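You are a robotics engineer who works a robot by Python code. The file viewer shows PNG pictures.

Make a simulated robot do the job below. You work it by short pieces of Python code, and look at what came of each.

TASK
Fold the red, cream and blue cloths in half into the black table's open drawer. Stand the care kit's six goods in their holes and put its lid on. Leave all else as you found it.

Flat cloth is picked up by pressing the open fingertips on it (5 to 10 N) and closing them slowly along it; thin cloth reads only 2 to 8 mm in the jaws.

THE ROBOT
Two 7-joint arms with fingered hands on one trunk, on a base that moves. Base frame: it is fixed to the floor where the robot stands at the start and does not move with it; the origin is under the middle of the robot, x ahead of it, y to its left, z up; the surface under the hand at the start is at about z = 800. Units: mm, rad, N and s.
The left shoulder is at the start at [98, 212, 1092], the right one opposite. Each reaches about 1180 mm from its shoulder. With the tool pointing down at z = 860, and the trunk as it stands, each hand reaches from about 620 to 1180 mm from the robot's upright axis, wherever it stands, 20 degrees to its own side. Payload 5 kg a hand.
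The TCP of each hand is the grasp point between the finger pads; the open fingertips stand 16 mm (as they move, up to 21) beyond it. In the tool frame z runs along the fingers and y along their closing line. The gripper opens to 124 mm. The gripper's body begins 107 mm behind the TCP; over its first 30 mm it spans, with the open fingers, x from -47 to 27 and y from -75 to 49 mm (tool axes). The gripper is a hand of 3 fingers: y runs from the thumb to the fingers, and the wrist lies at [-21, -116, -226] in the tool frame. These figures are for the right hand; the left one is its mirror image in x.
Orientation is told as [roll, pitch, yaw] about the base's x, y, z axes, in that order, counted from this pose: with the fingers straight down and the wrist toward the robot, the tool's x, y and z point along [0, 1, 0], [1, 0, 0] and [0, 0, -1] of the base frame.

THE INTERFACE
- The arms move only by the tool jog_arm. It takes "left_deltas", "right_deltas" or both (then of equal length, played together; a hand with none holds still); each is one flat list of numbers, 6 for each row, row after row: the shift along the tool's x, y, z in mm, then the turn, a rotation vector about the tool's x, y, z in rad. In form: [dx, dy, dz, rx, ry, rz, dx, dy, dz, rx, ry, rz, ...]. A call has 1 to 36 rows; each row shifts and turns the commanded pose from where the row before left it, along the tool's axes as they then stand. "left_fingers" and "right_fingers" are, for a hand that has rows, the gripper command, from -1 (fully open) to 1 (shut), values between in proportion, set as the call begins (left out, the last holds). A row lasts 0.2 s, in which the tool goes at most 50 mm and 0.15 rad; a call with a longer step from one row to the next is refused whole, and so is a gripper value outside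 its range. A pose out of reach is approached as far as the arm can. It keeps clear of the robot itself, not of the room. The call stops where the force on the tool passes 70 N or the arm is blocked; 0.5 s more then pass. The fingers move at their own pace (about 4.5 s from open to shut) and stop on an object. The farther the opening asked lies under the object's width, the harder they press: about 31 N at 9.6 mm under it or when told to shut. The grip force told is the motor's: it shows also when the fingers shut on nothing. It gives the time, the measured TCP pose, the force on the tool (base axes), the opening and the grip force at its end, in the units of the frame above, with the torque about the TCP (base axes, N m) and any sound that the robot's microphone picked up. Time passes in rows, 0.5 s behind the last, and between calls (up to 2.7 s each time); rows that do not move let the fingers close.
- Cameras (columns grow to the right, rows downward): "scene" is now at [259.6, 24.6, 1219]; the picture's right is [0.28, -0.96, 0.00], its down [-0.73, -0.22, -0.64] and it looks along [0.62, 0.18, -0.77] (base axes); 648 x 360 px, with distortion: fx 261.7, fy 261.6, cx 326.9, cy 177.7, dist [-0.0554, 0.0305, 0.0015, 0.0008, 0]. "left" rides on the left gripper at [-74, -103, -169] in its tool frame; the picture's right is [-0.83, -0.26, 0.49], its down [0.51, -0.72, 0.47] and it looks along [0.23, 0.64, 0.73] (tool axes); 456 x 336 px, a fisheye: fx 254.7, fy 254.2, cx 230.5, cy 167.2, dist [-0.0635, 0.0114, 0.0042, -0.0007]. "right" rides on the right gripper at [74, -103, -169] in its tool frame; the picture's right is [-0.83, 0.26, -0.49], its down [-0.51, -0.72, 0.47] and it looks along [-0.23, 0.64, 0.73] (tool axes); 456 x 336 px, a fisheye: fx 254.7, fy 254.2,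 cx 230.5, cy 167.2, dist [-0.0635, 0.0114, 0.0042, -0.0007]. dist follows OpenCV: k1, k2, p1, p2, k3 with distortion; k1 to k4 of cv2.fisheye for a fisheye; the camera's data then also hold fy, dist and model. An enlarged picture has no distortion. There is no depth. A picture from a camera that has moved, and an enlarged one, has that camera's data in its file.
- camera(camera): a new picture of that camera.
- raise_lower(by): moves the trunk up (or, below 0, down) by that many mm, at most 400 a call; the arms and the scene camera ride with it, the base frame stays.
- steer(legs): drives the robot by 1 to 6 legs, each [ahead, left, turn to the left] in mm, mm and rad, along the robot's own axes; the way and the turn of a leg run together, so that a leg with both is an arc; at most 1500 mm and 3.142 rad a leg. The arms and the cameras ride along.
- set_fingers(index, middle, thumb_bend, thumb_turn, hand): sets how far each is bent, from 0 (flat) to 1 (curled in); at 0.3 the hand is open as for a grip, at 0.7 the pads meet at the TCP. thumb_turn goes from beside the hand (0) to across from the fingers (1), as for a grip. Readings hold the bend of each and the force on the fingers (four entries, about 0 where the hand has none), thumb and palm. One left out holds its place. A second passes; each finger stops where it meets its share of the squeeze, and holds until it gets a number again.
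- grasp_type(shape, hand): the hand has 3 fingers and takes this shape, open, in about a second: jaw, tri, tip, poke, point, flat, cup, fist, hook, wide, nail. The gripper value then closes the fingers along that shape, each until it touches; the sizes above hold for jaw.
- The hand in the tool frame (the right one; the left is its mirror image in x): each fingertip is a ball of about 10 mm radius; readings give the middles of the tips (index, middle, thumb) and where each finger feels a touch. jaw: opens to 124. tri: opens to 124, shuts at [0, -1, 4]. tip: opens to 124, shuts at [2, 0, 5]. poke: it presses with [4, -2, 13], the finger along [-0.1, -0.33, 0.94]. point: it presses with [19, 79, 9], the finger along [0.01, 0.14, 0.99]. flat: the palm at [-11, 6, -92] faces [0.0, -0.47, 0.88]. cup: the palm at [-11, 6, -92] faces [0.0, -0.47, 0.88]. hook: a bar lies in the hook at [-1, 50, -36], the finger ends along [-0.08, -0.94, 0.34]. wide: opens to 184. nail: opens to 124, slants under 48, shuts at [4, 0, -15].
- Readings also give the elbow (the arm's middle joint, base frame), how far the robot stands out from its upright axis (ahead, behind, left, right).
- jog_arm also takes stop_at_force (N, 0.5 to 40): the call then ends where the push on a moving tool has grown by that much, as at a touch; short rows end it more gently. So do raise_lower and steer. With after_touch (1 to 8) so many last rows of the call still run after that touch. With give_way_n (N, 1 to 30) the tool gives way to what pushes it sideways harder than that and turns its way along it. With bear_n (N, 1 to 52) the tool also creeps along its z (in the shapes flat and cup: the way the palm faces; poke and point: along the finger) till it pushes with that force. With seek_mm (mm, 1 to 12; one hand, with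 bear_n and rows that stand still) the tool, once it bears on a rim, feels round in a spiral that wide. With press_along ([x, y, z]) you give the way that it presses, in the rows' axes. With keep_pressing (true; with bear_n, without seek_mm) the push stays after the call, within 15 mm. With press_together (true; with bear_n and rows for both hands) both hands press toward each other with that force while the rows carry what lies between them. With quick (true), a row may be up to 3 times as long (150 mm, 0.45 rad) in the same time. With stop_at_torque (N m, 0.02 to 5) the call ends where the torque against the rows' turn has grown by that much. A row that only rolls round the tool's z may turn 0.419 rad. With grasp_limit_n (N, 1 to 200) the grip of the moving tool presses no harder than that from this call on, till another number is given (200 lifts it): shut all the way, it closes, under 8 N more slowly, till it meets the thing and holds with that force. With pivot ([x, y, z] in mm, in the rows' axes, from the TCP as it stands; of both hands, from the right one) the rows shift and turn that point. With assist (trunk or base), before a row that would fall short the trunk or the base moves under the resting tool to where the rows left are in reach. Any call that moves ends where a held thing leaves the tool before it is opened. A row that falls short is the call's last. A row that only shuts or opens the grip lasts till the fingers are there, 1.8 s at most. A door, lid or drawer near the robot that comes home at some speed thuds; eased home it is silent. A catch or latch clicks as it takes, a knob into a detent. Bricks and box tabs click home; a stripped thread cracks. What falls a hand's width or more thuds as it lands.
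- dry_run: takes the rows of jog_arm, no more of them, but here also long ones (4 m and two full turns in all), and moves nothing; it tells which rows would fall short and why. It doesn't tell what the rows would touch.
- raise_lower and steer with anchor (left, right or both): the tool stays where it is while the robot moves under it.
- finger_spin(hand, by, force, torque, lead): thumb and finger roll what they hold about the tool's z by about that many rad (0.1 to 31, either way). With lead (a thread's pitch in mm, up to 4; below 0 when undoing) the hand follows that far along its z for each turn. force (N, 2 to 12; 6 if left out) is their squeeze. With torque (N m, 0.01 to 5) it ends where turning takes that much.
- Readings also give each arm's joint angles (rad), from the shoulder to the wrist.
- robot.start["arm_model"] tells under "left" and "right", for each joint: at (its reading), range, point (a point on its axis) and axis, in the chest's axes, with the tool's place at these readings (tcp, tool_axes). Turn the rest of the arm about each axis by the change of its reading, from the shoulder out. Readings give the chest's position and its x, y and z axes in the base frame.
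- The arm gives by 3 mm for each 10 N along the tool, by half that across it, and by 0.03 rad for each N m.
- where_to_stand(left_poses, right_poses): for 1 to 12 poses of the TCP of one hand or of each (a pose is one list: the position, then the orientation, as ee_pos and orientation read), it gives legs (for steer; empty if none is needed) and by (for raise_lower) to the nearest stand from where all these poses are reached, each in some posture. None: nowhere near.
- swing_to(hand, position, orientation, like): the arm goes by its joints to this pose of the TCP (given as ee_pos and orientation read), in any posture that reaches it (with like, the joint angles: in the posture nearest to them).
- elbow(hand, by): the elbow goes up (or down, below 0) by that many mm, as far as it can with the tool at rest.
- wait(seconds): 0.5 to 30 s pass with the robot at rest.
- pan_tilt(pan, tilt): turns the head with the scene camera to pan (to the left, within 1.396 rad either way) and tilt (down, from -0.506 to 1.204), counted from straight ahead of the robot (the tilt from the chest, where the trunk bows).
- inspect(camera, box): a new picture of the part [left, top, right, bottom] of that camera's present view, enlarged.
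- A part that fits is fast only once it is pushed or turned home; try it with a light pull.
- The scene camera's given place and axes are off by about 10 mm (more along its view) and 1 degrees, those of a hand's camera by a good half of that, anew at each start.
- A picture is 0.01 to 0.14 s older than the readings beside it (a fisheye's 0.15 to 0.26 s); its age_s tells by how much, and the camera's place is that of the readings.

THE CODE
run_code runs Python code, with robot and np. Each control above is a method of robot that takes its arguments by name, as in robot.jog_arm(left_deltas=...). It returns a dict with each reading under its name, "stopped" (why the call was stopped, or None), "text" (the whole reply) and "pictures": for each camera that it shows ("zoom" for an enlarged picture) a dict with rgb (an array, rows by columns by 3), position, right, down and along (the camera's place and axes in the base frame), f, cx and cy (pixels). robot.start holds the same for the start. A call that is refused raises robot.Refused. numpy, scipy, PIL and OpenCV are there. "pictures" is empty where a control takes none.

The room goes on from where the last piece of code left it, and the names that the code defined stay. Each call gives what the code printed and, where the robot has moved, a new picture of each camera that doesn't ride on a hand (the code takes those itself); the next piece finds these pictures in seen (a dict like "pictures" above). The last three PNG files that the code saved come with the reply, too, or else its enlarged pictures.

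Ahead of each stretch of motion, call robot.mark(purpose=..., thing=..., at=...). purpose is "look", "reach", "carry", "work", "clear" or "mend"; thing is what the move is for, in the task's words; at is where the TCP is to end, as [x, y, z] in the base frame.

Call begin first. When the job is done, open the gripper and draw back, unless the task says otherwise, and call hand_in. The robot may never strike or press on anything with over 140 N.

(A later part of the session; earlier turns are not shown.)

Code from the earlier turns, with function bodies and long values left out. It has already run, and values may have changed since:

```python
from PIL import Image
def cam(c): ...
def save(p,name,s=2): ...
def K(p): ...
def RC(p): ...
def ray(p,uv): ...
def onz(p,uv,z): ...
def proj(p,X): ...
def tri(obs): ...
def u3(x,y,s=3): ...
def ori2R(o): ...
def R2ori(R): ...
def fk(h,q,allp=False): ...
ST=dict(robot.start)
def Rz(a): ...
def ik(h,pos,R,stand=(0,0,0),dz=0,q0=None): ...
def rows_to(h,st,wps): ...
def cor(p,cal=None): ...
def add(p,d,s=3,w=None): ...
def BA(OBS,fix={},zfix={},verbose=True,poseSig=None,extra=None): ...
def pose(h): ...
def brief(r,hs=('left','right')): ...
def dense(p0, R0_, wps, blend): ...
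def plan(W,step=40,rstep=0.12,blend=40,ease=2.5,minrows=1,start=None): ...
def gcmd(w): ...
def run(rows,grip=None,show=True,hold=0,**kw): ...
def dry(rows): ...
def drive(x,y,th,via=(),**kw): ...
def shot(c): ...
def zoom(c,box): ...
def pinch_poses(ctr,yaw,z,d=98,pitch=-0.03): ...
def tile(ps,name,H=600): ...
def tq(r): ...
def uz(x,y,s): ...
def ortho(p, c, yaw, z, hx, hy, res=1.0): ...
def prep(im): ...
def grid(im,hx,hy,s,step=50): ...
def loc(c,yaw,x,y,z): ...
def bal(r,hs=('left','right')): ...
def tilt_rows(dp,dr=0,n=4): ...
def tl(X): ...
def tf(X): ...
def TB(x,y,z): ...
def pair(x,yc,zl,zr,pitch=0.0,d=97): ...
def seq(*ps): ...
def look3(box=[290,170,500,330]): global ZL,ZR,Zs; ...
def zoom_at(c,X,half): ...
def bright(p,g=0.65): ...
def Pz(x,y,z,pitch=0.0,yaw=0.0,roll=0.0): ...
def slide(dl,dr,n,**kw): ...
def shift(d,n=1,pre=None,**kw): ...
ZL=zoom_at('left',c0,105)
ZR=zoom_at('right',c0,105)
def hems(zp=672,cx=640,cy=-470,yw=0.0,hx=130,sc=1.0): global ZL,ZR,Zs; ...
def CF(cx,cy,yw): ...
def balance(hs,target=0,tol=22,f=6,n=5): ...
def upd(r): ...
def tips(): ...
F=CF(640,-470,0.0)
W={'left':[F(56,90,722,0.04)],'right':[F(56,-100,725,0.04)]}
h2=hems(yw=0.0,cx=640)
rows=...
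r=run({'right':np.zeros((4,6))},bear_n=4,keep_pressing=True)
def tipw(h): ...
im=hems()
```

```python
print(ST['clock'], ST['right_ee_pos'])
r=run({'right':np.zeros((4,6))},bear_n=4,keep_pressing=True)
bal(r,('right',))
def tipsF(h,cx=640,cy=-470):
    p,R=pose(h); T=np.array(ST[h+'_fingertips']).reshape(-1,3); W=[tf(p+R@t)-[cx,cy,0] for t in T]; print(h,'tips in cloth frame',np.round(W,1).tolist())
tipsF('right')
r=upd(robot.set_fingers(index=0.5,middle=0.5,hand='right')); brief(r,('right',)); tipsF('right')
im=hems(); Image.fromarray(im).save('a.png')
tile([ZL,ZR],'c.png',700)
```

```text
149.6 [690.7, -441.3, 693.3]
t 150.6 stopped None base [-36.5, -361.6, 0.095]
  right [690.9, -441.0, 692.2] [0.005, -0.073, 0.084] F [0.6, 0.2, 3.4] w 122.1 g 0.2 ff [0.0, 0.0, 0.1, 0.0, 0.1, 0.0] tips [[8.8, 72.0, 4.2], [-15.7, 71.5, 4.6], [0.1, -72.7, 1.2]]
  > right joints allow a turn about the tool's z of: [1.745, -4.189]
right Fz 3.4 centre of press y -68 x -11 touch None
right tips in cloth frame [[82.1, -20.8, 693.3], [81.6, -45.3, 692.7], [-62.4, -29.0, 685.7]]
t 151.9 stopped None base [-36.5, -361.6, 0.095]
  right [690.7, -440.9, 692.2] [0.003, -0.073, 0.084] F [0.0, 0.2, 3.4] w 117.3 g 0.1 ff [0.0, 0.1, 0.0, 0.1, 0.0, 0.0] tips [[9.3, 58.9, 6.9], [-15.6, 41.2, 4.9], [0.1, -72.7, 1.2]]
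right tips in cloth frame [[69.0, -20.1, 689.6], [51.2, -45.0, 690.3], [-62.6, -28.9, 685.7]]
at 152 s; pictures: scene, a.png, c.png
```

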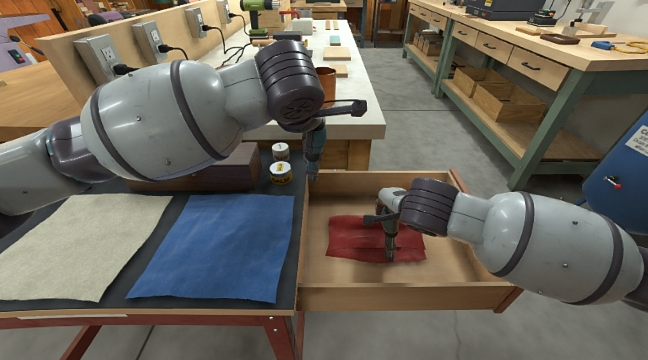

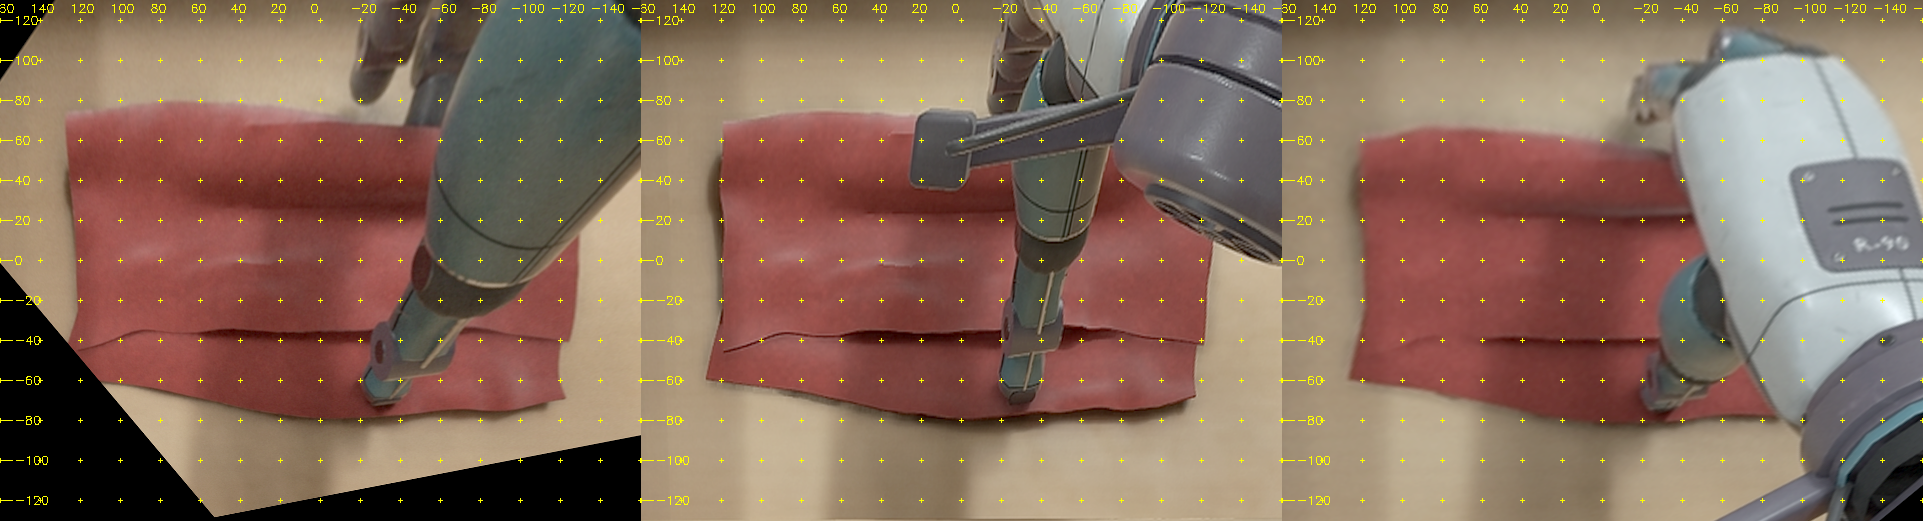

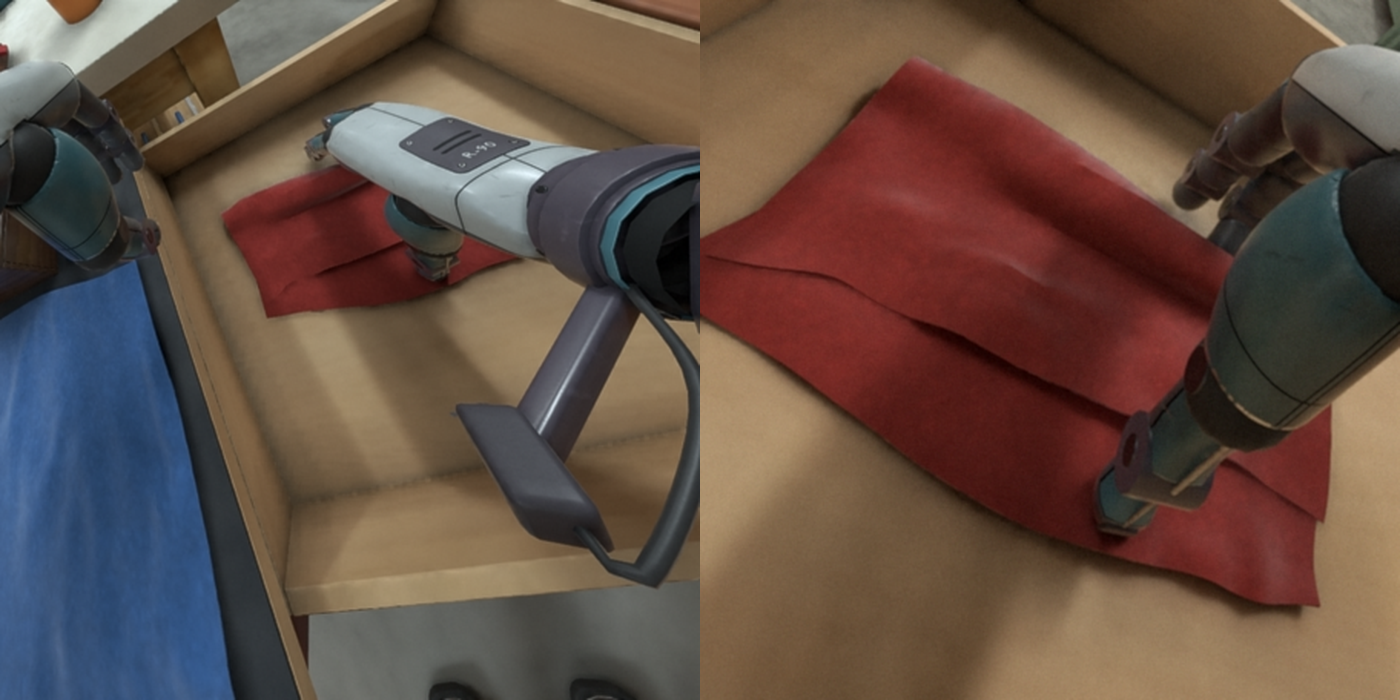

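```python
r=upd(robot.set_fingers(index=0.68,middle=0.64,hand='right')); brief(r,('right',)); tipsF('right'); print(r['right_bend'])
im=hems(); Image.fromarray(im).save('a.png')
tile([ZL,ZR],'c.png',700)
```

```text
t 153.2 stopped None base [-36.5, -361.6, 0.095]
  right [690.7, -440.9, 692.2] [0.003, -0.073, 0.084] F [0.1, 0.2, 3.4] w 71.8 g 0.1 ff [0.0, 0.0, 0.1, 0.1, 0.1, 0.1] tips [[8.3, 12.8, 4.9], [-16.5, 18.7, 5.3], [0.1, -72.7, 1.2]]
right tips in cloth frame [[22.9, -21.0, 688.3], [28.8, -45.8, 688.2], [-62.6, -28.9, 685.7]]
[0.68, 0.64, 0.33, 0.97]
at 153 s; pictures: scene, a.png, c.png
```

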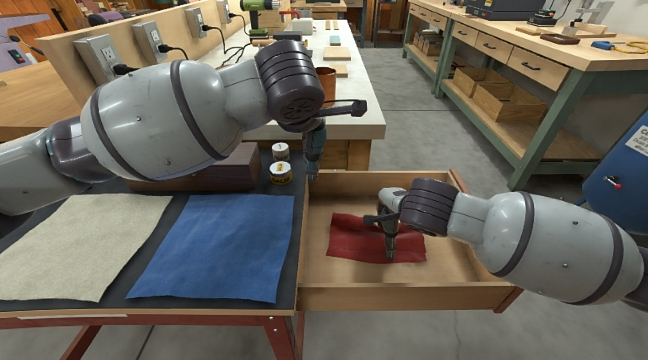

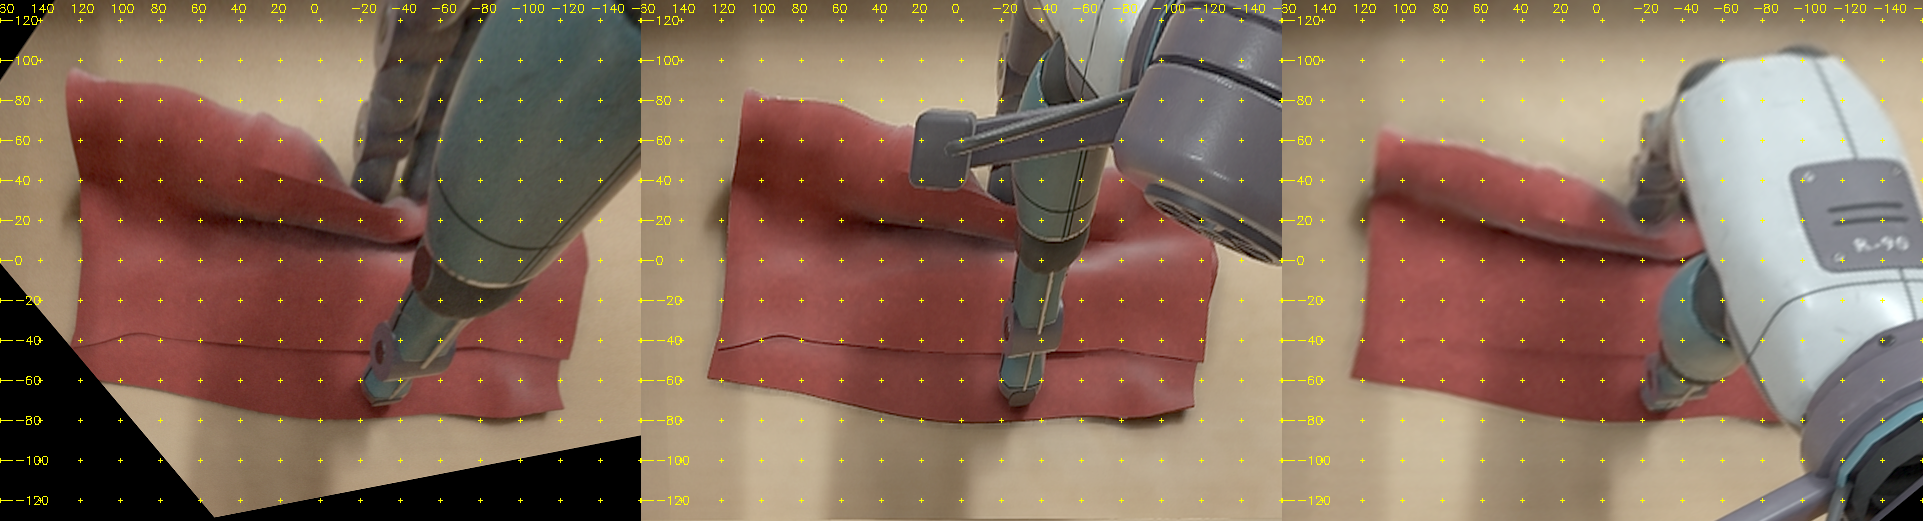

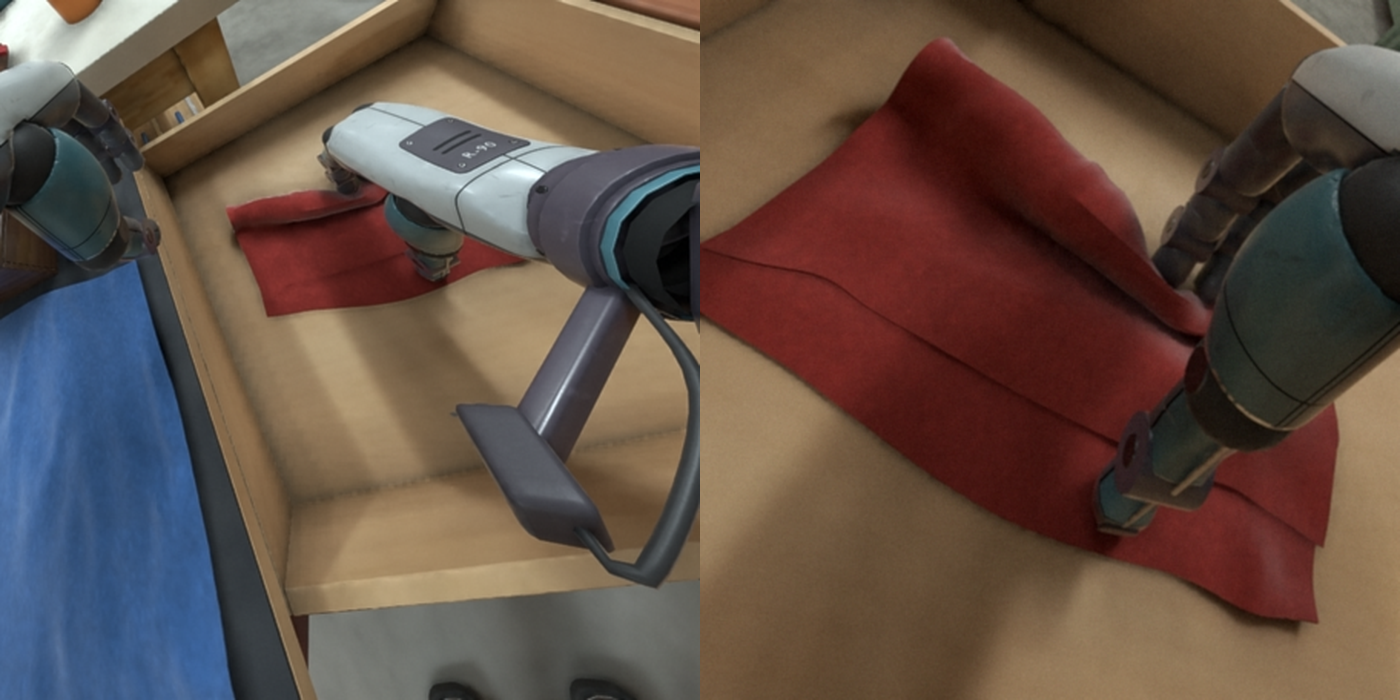

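```python
r=upd(robot.set_fingers(index=0.42,middle=0.36,hand='right')); brief(r,('right',)); tipsF('right'); print(r['right_bend'])
im=hems(); Image.fromarray(im).save('a.png')
tile([ZL,ZR],'c.png',700)
```

```text
t 154.5 stopped None base [-36.5, -361.6, 0.095]
  right [690.7, -440.9, 692.2] [0.003, -0.073, 0.084] F [0.0, 0.2, 3.4] w 110.6 g 0.1 ff [0.0, 0.0, 0.0, 0.1, 0.1, 0.0] tips [[8.3, 52.4, 4.9], [-15.3, 60.9, 4.7], [0.1, -72.7, 1.2]]
right tips in cloth frame [[62.4, -21.1, 691.2], [70.8, -44.7, 691.9], [-62.6, -28.9, 685.7]]
[0.42, 0.37, 0.33, 0.97]
at 154 s; pictures: scene, a.png, c.png
```

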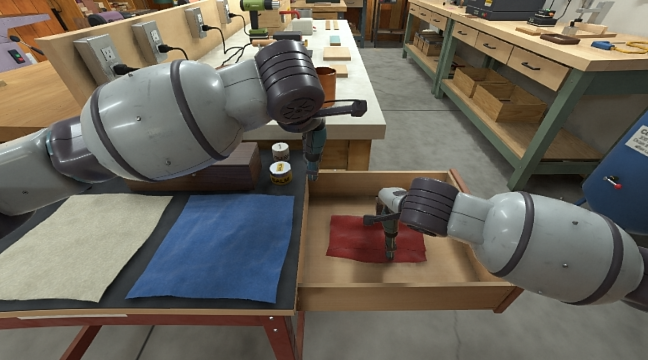

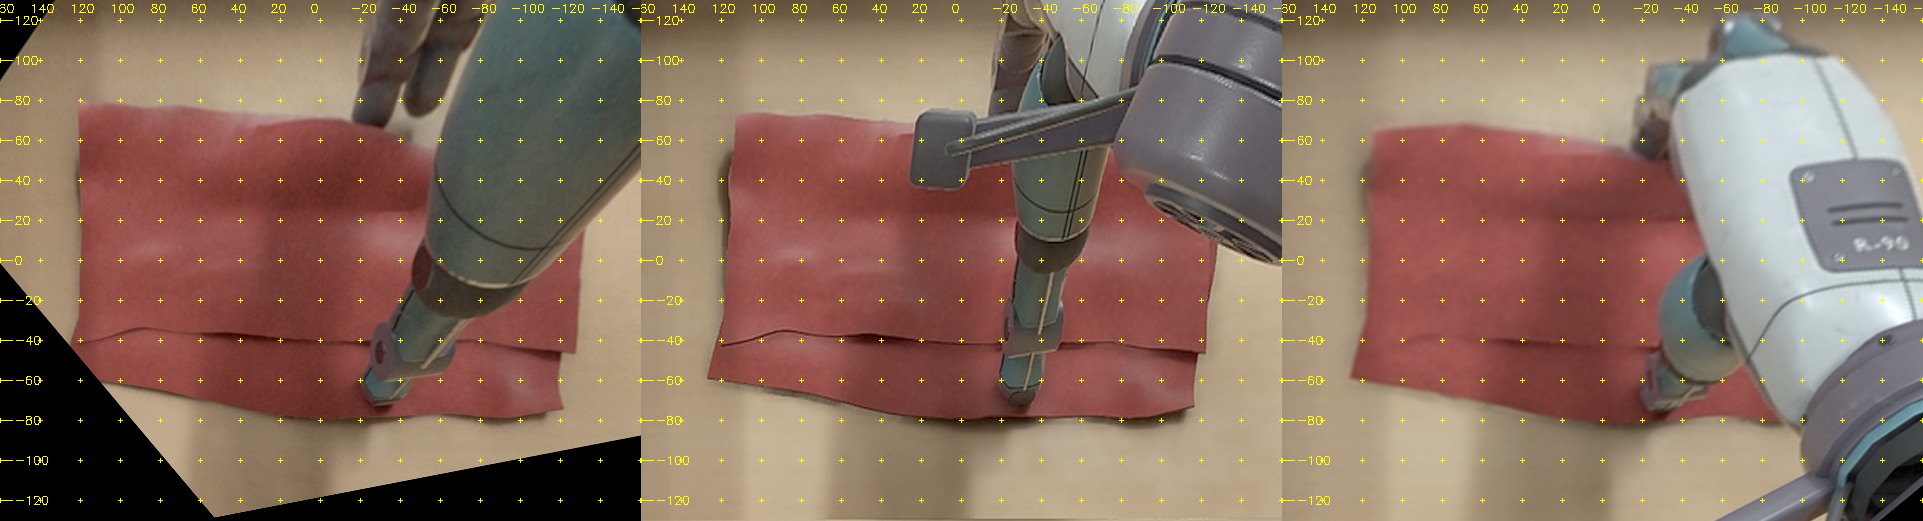

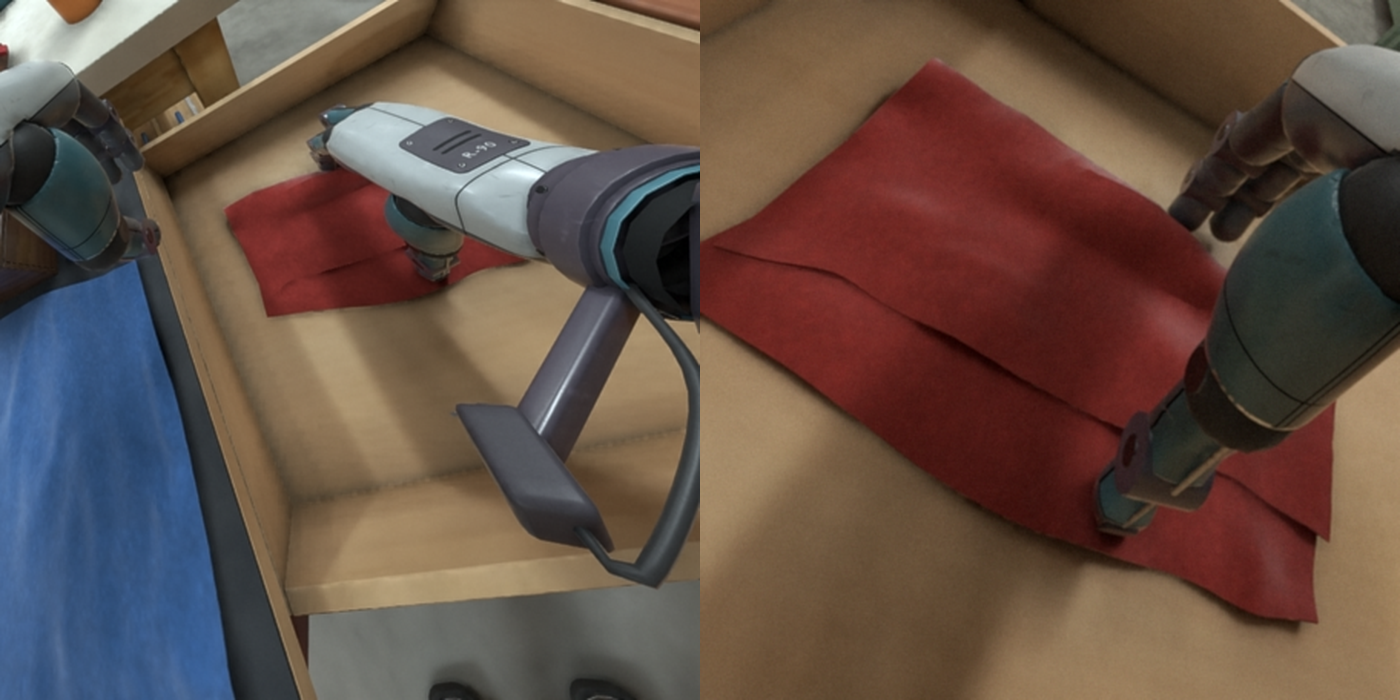

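```python
robot.mark(purpose='mend',thing='red cloth',at=list(F(0,-22,693)[0]))
r=run(plan({'right':[F(6,-26,712,-0.10),F(0,-20,714,-0.105)]},step=12,blend=8,minrows=4),show=False)
r=upd(robot.set_fingers(index=0.47,middle=0.47,hand='right')); tipsF('right')
im=hems(); Image.fromarray(im).save('a.png')
tile([ZL,ZR],'c.png',700)
```

```text
right tips in cloth frame [[45.5, -11.5, 712.1], [47.1, -35.0, 711.7], [-71.5, -20.3, 703.1]]
at 157 s; pictures: scene, a.png, c.png
```

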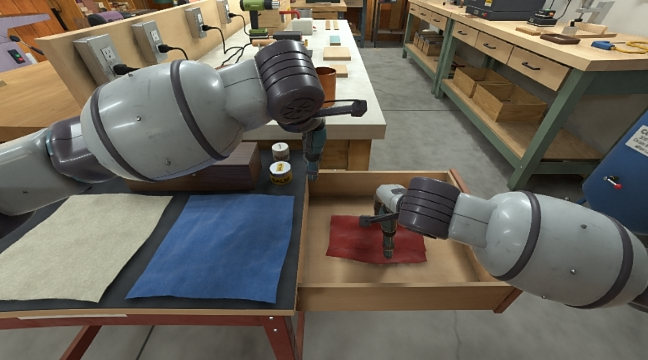

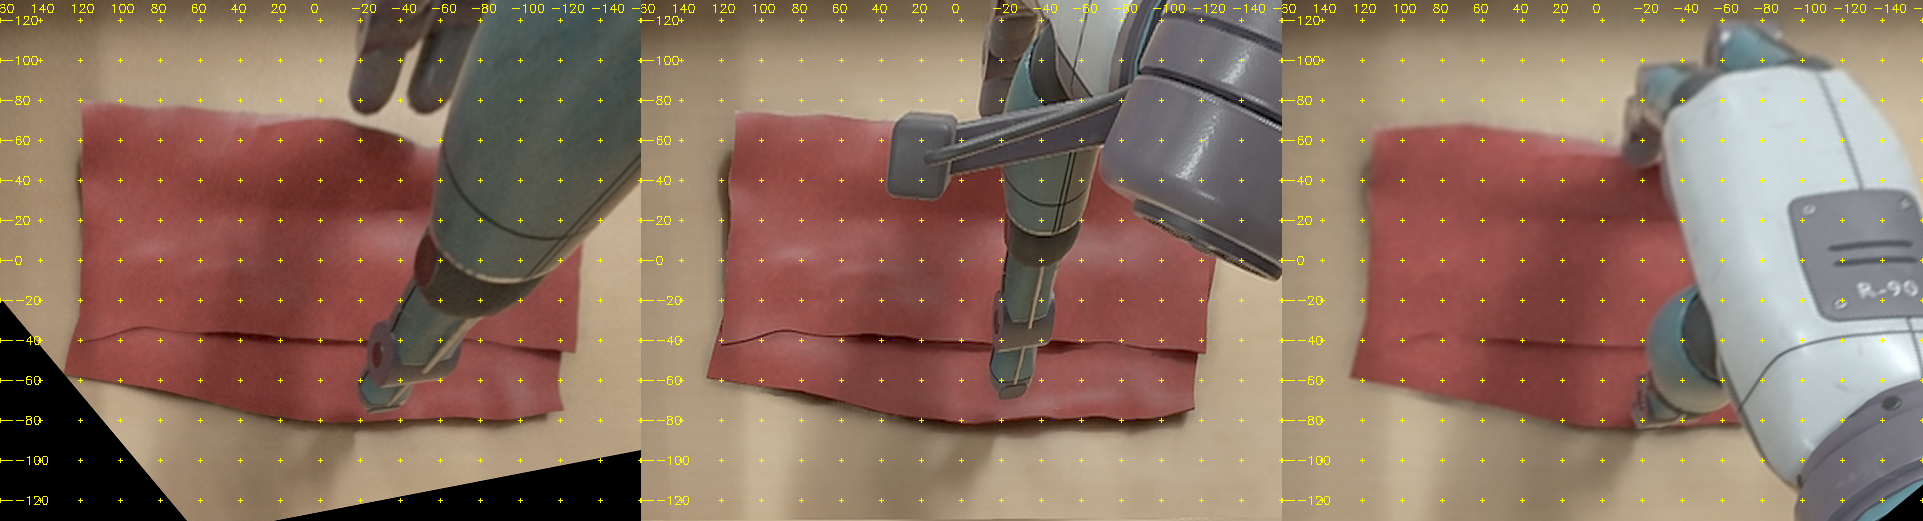

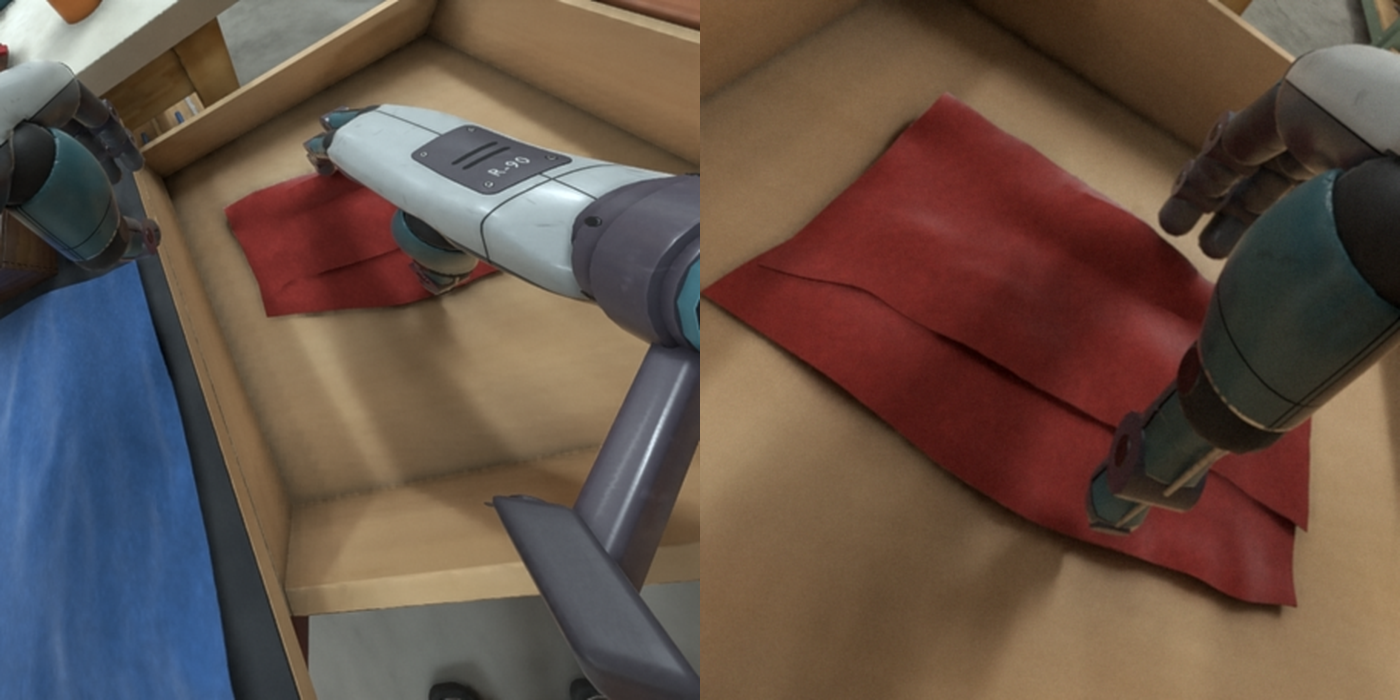

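```python
r=run(plan({'right':[F(0,-20,696.5,-0.105)]},step=6,minrows=4),show=False)
r=run({'right':np.zeros((4,6))},bear_n=3.5,keep_pressing=True); bal(r,('right',)); tipsF('right')
im=hems(); Image.fromarray(im).save('a.png')
tile([ZL,ZR],'c.png',700)
```

```text
t 159.1 stopped None base [-36.5, -361.6, 0.095]
  right [680.2, -432.4, 694.4] [0.0, -0.105, 0.094] F [0.7, 0.2, 3.1] w 103.2 g 0.1 ff [0.0, 0.1, 0.1, 0.1, 0.0, 0.1] tips [[9.3, 44.5, 4.8], [-14.2, 46.1, 5.4], [0.4, -71.5, 2.1]]
  > right joints allow a turn about the tool's z of: [0.873, -4.189]
right Fz 3.1 centre of press y -70 x -12 touch None
right tips in cloth frame [[44.7, -10.3, 694.3], [46.6, -33.7, 693.9], [-70.8, -20.0, 684.8]]
at 159 s; pictures: scene, a.png, c.png
```

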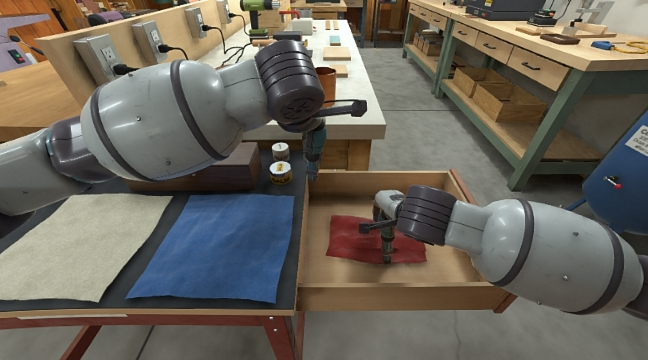

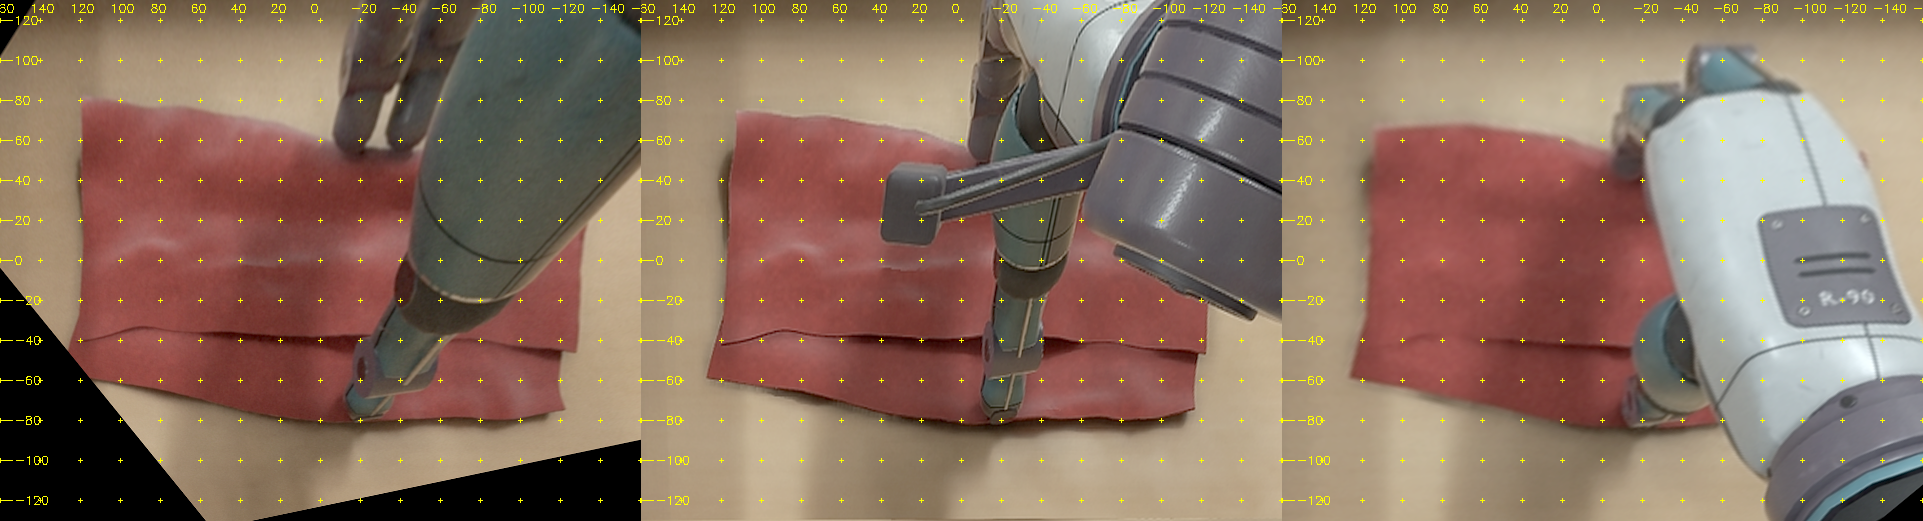

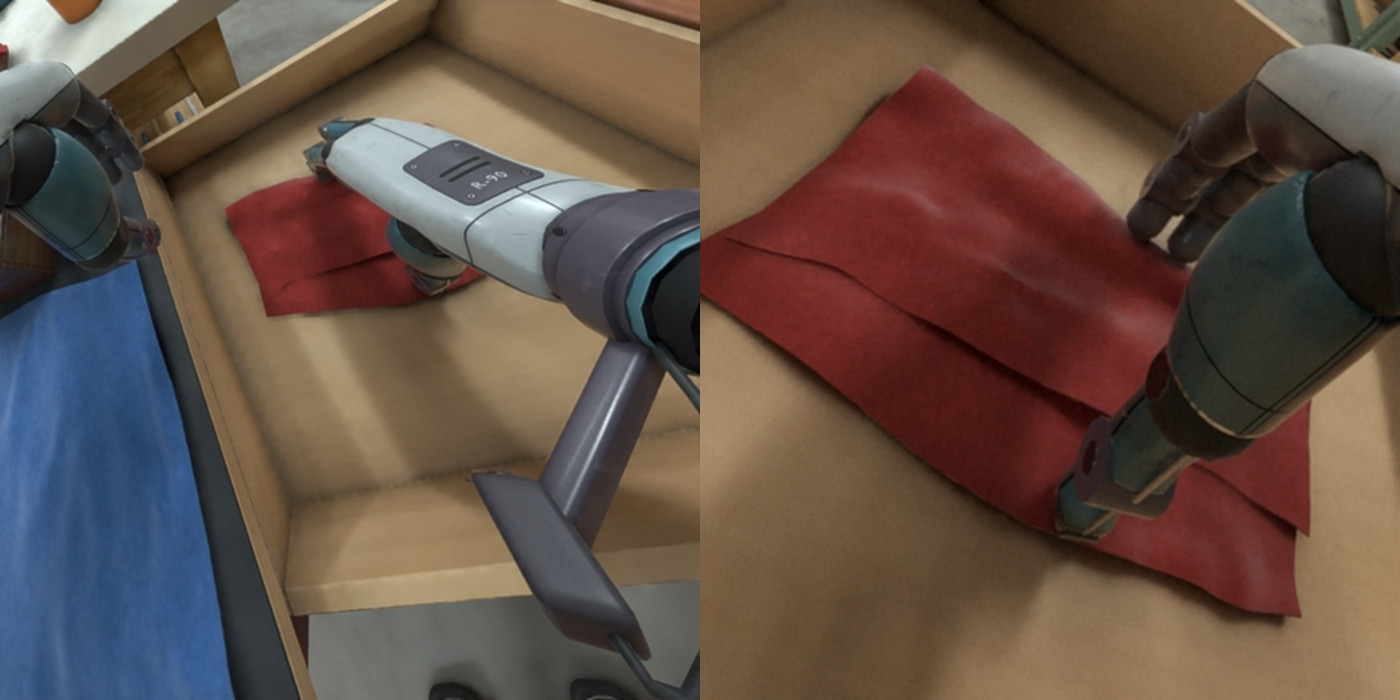

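```python
r=upd(robot.set_fingers(index=0.65,middle=0.65,hand='right')); tipsF('right'); print(r['right_ft_force'],r['right_finger forces'])
im=hems(); Image.fromarray(im).save('a.png')
tile([ZL,ZR],'c.png',700)
```

```text
right tips in cloth frame [[16.9, -10.6, 692.5], [17.7, -35.4, 690.7], [-70.9, -20.0, 684.9]]
[0.6, 0.4, 3.0] [0.0, 0.1, 0.0, 0.0, 0.0, 0.0]
at 160 s; pictures: scene, a.png, c.png
```

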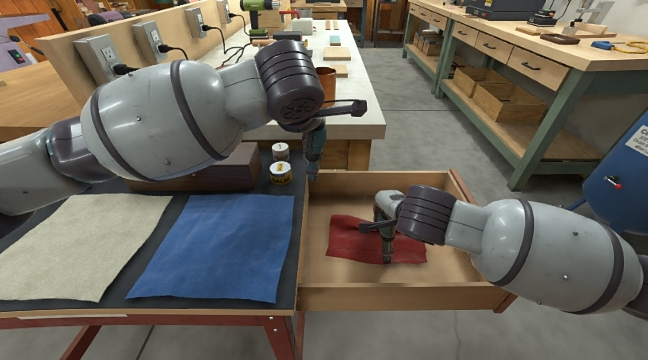

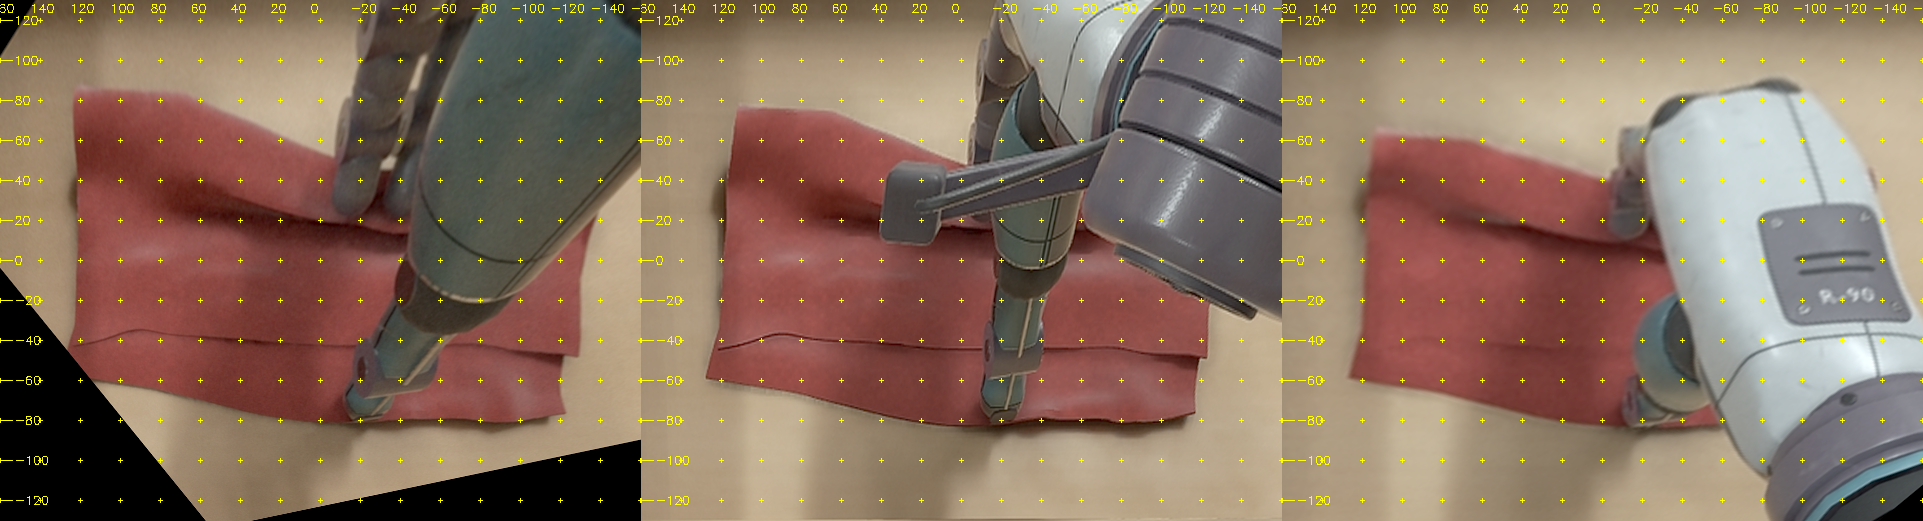

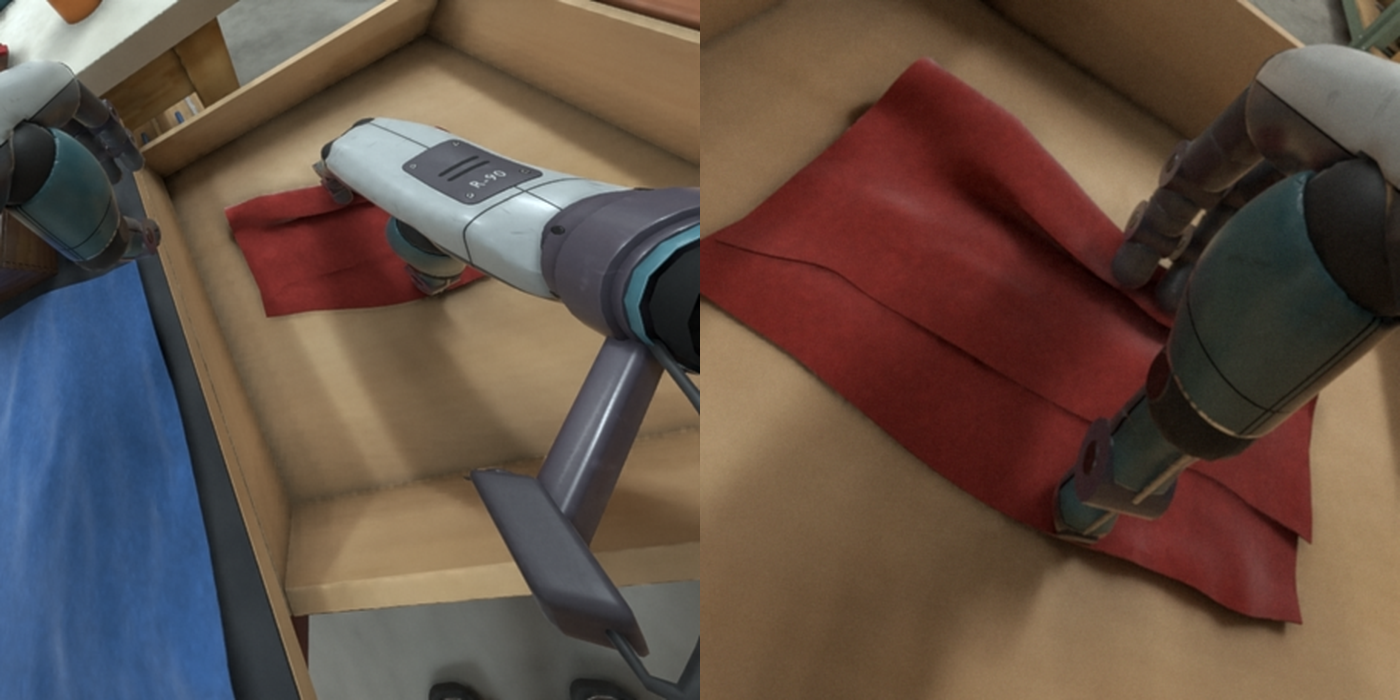

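```python
r=upd(robot.set_fingers(index=0.42,middle=0.42,hand='right')); tipsF('right')
robot.mark(purpose='mend',thing='red cloth',at=list(F(38,-92,722)[0]))
rows=plan({'right':[F(3,-26,718,-0.08),F(38,-92,724,-0.015)],'left':[F(45,125,830,0.0),F(50,90,724,-0.01)]},step=22,blend=20,minrows=8)
print(dry(rows))
r=run(rows,grip={'left':gcmd(70),'right':gcmd(70)},hold=2)
tipsF('left');tipsF('right')
im=hems(); Image.fromarray(im).save('a.png')
tile([ZL,ZR],'c.png',700)
```

```text
right tips in cloth frame [[53.0, -11.4, 695.2], [53.4, -33.9, 694.6], [-70.9, -20.0, 684.9]]
10 rows: every row is in reach
None
t 164.2 stopped None base [-36.5, -361.6, 0.095]
  right [724.0, -500.7, 722.7] [-0.003, -0.026, 0.088] F [-0.1, 0.2, -0.2] w 70.3 g 0.0 ff [0.1, 0.0, 0.0, 0.0, 0.0, 0.0] tips [[8.5, 43.7, 4.8], [-15.3, 45.4, 4.7], [0.7, -46.3, 3.9]]
  left [720.2, -318.5, 724.4] [0.002, -0.007, 0.082] F [0.2, 0.3, 0.0] w 68.8 g 0.1 ff [0.0, 0.0, 0.1, 0.0, 0.0, 0.0] tips [[-8.9, 43.8, 4.9], [15.4, 44.0, 5.3], [-0.3, -46.2, 4.0]]
  > left joints allow a turn about the tool's z of: [4.014, -1.745]
  > right joints allow a turn about the tool's z of: [0.698, -3.84]
left tips in cloth frame [[93.6, 81.0, 719.8], [93.9, 105.3, 719.4], [3.6, 90.1, 720.1]]
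right tips in cloth frame [[81.6, -83.2, 719.0], [83.3, -107.0, 719.2], [-8.4, -91.1, 717.6]]
at 164 s; pictures: scene, a.png, c.png
```

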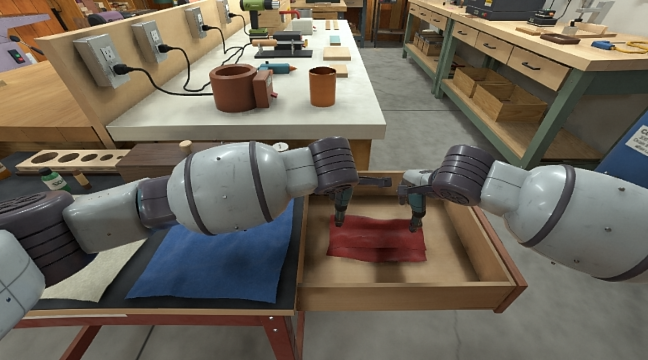

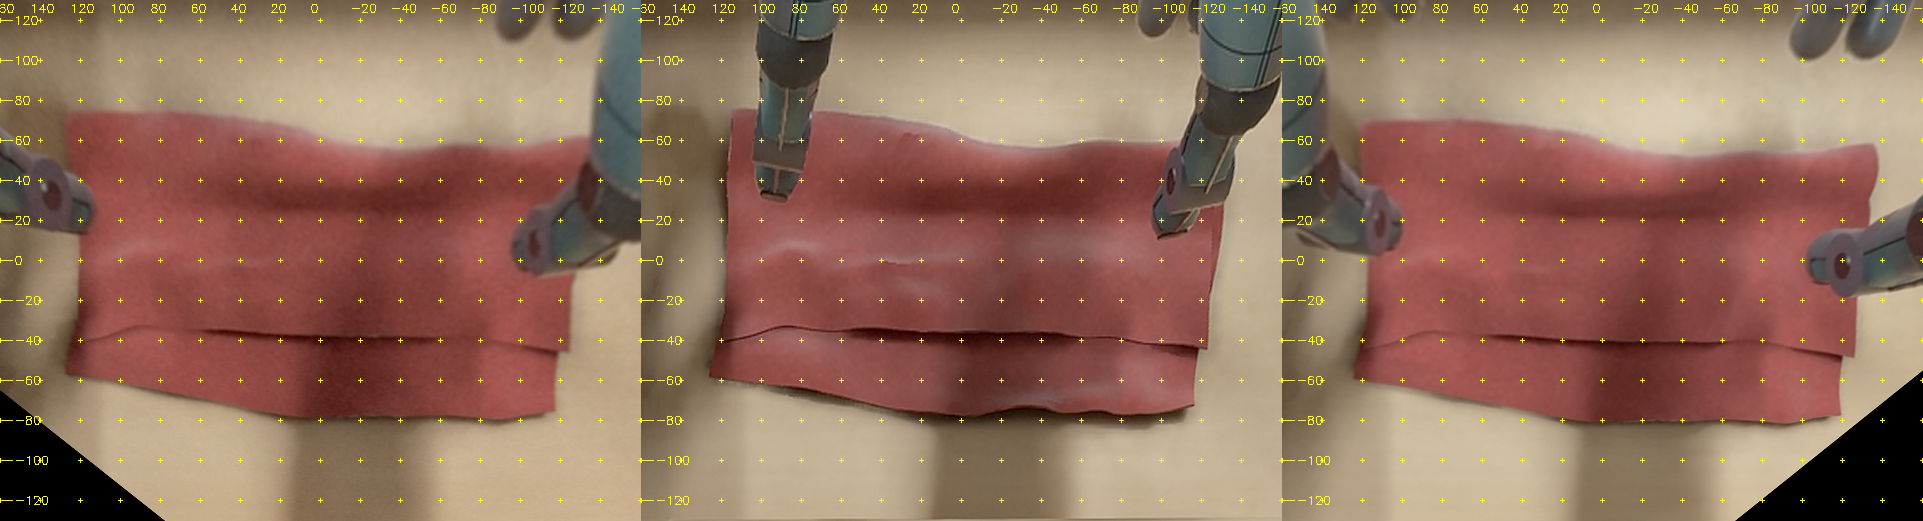

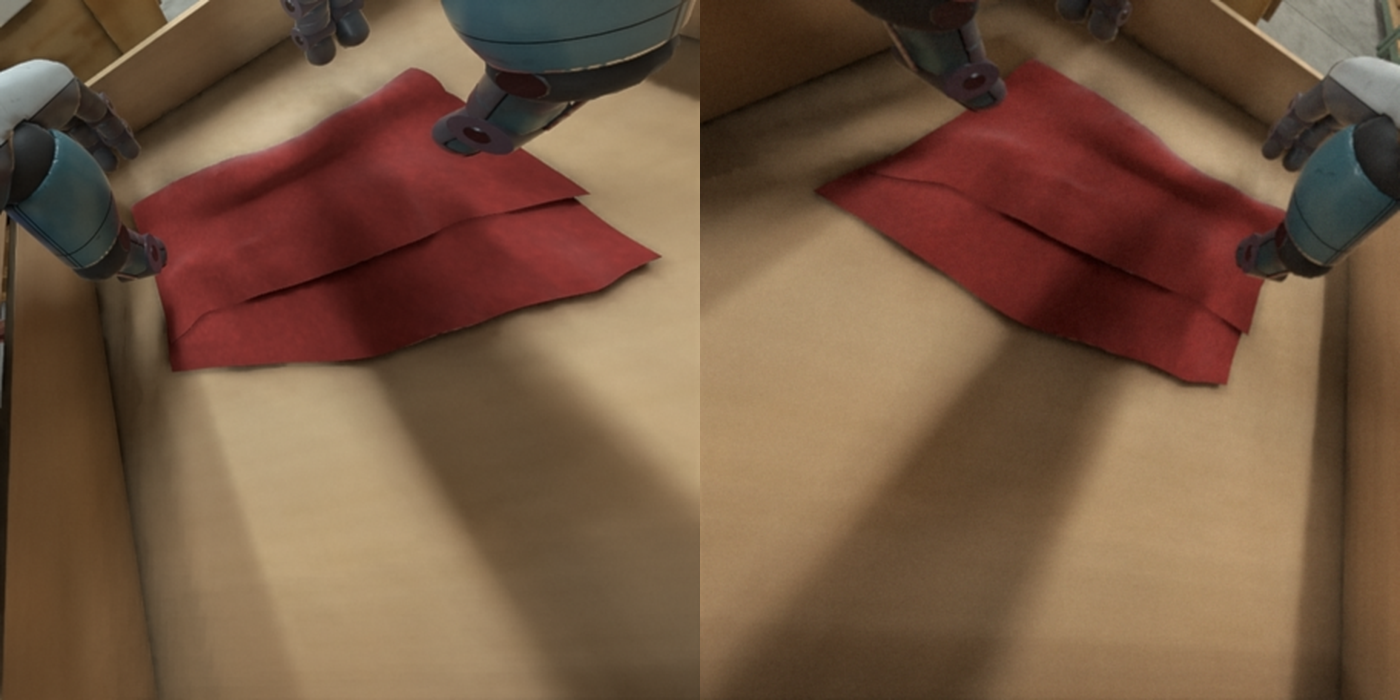

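```python
print(ST['clock'])
robot.mark(purpose='mend',thing='red cloth',at=list(F(57,88,690)[0]))
r=run(plan({'left':[F(57,88,694,0.01)],'right':[F(44,-92,696,0.01)]},step=9,minrows=5),grip={'left':gcmd(58),'right':gcmd(58)},show=False)
r=run({'left':np.zeros((5,6)),'right':np.zeros((5,6))},bear_n=4,show=False); bal(r); tipsF('left');tipsF('right')
im=hems(); Image.fromarray(im).save('a.png')
tile([ZL,ZR],'c.png',700)
```

```text
164.2
left Fz 1.4 centre of press y -73 x 20 touch None
right Fz 3.7 centre of press y 25 x -8 touch [[13.5, 40.5, 16.2], None, None]
left tips in cloth frame [[95.1, 79.2, 681.5], [96.8, 104.2, 681.7], [17.5, 87.6, 682.6]]
right tips in cloth frame [[82.2, -82.4, 684.1], [82.5, -107.4, 684.9], [3.7, -91.9, 687.4]]
at 167 s; pictures: scene, a.png, c.png
```

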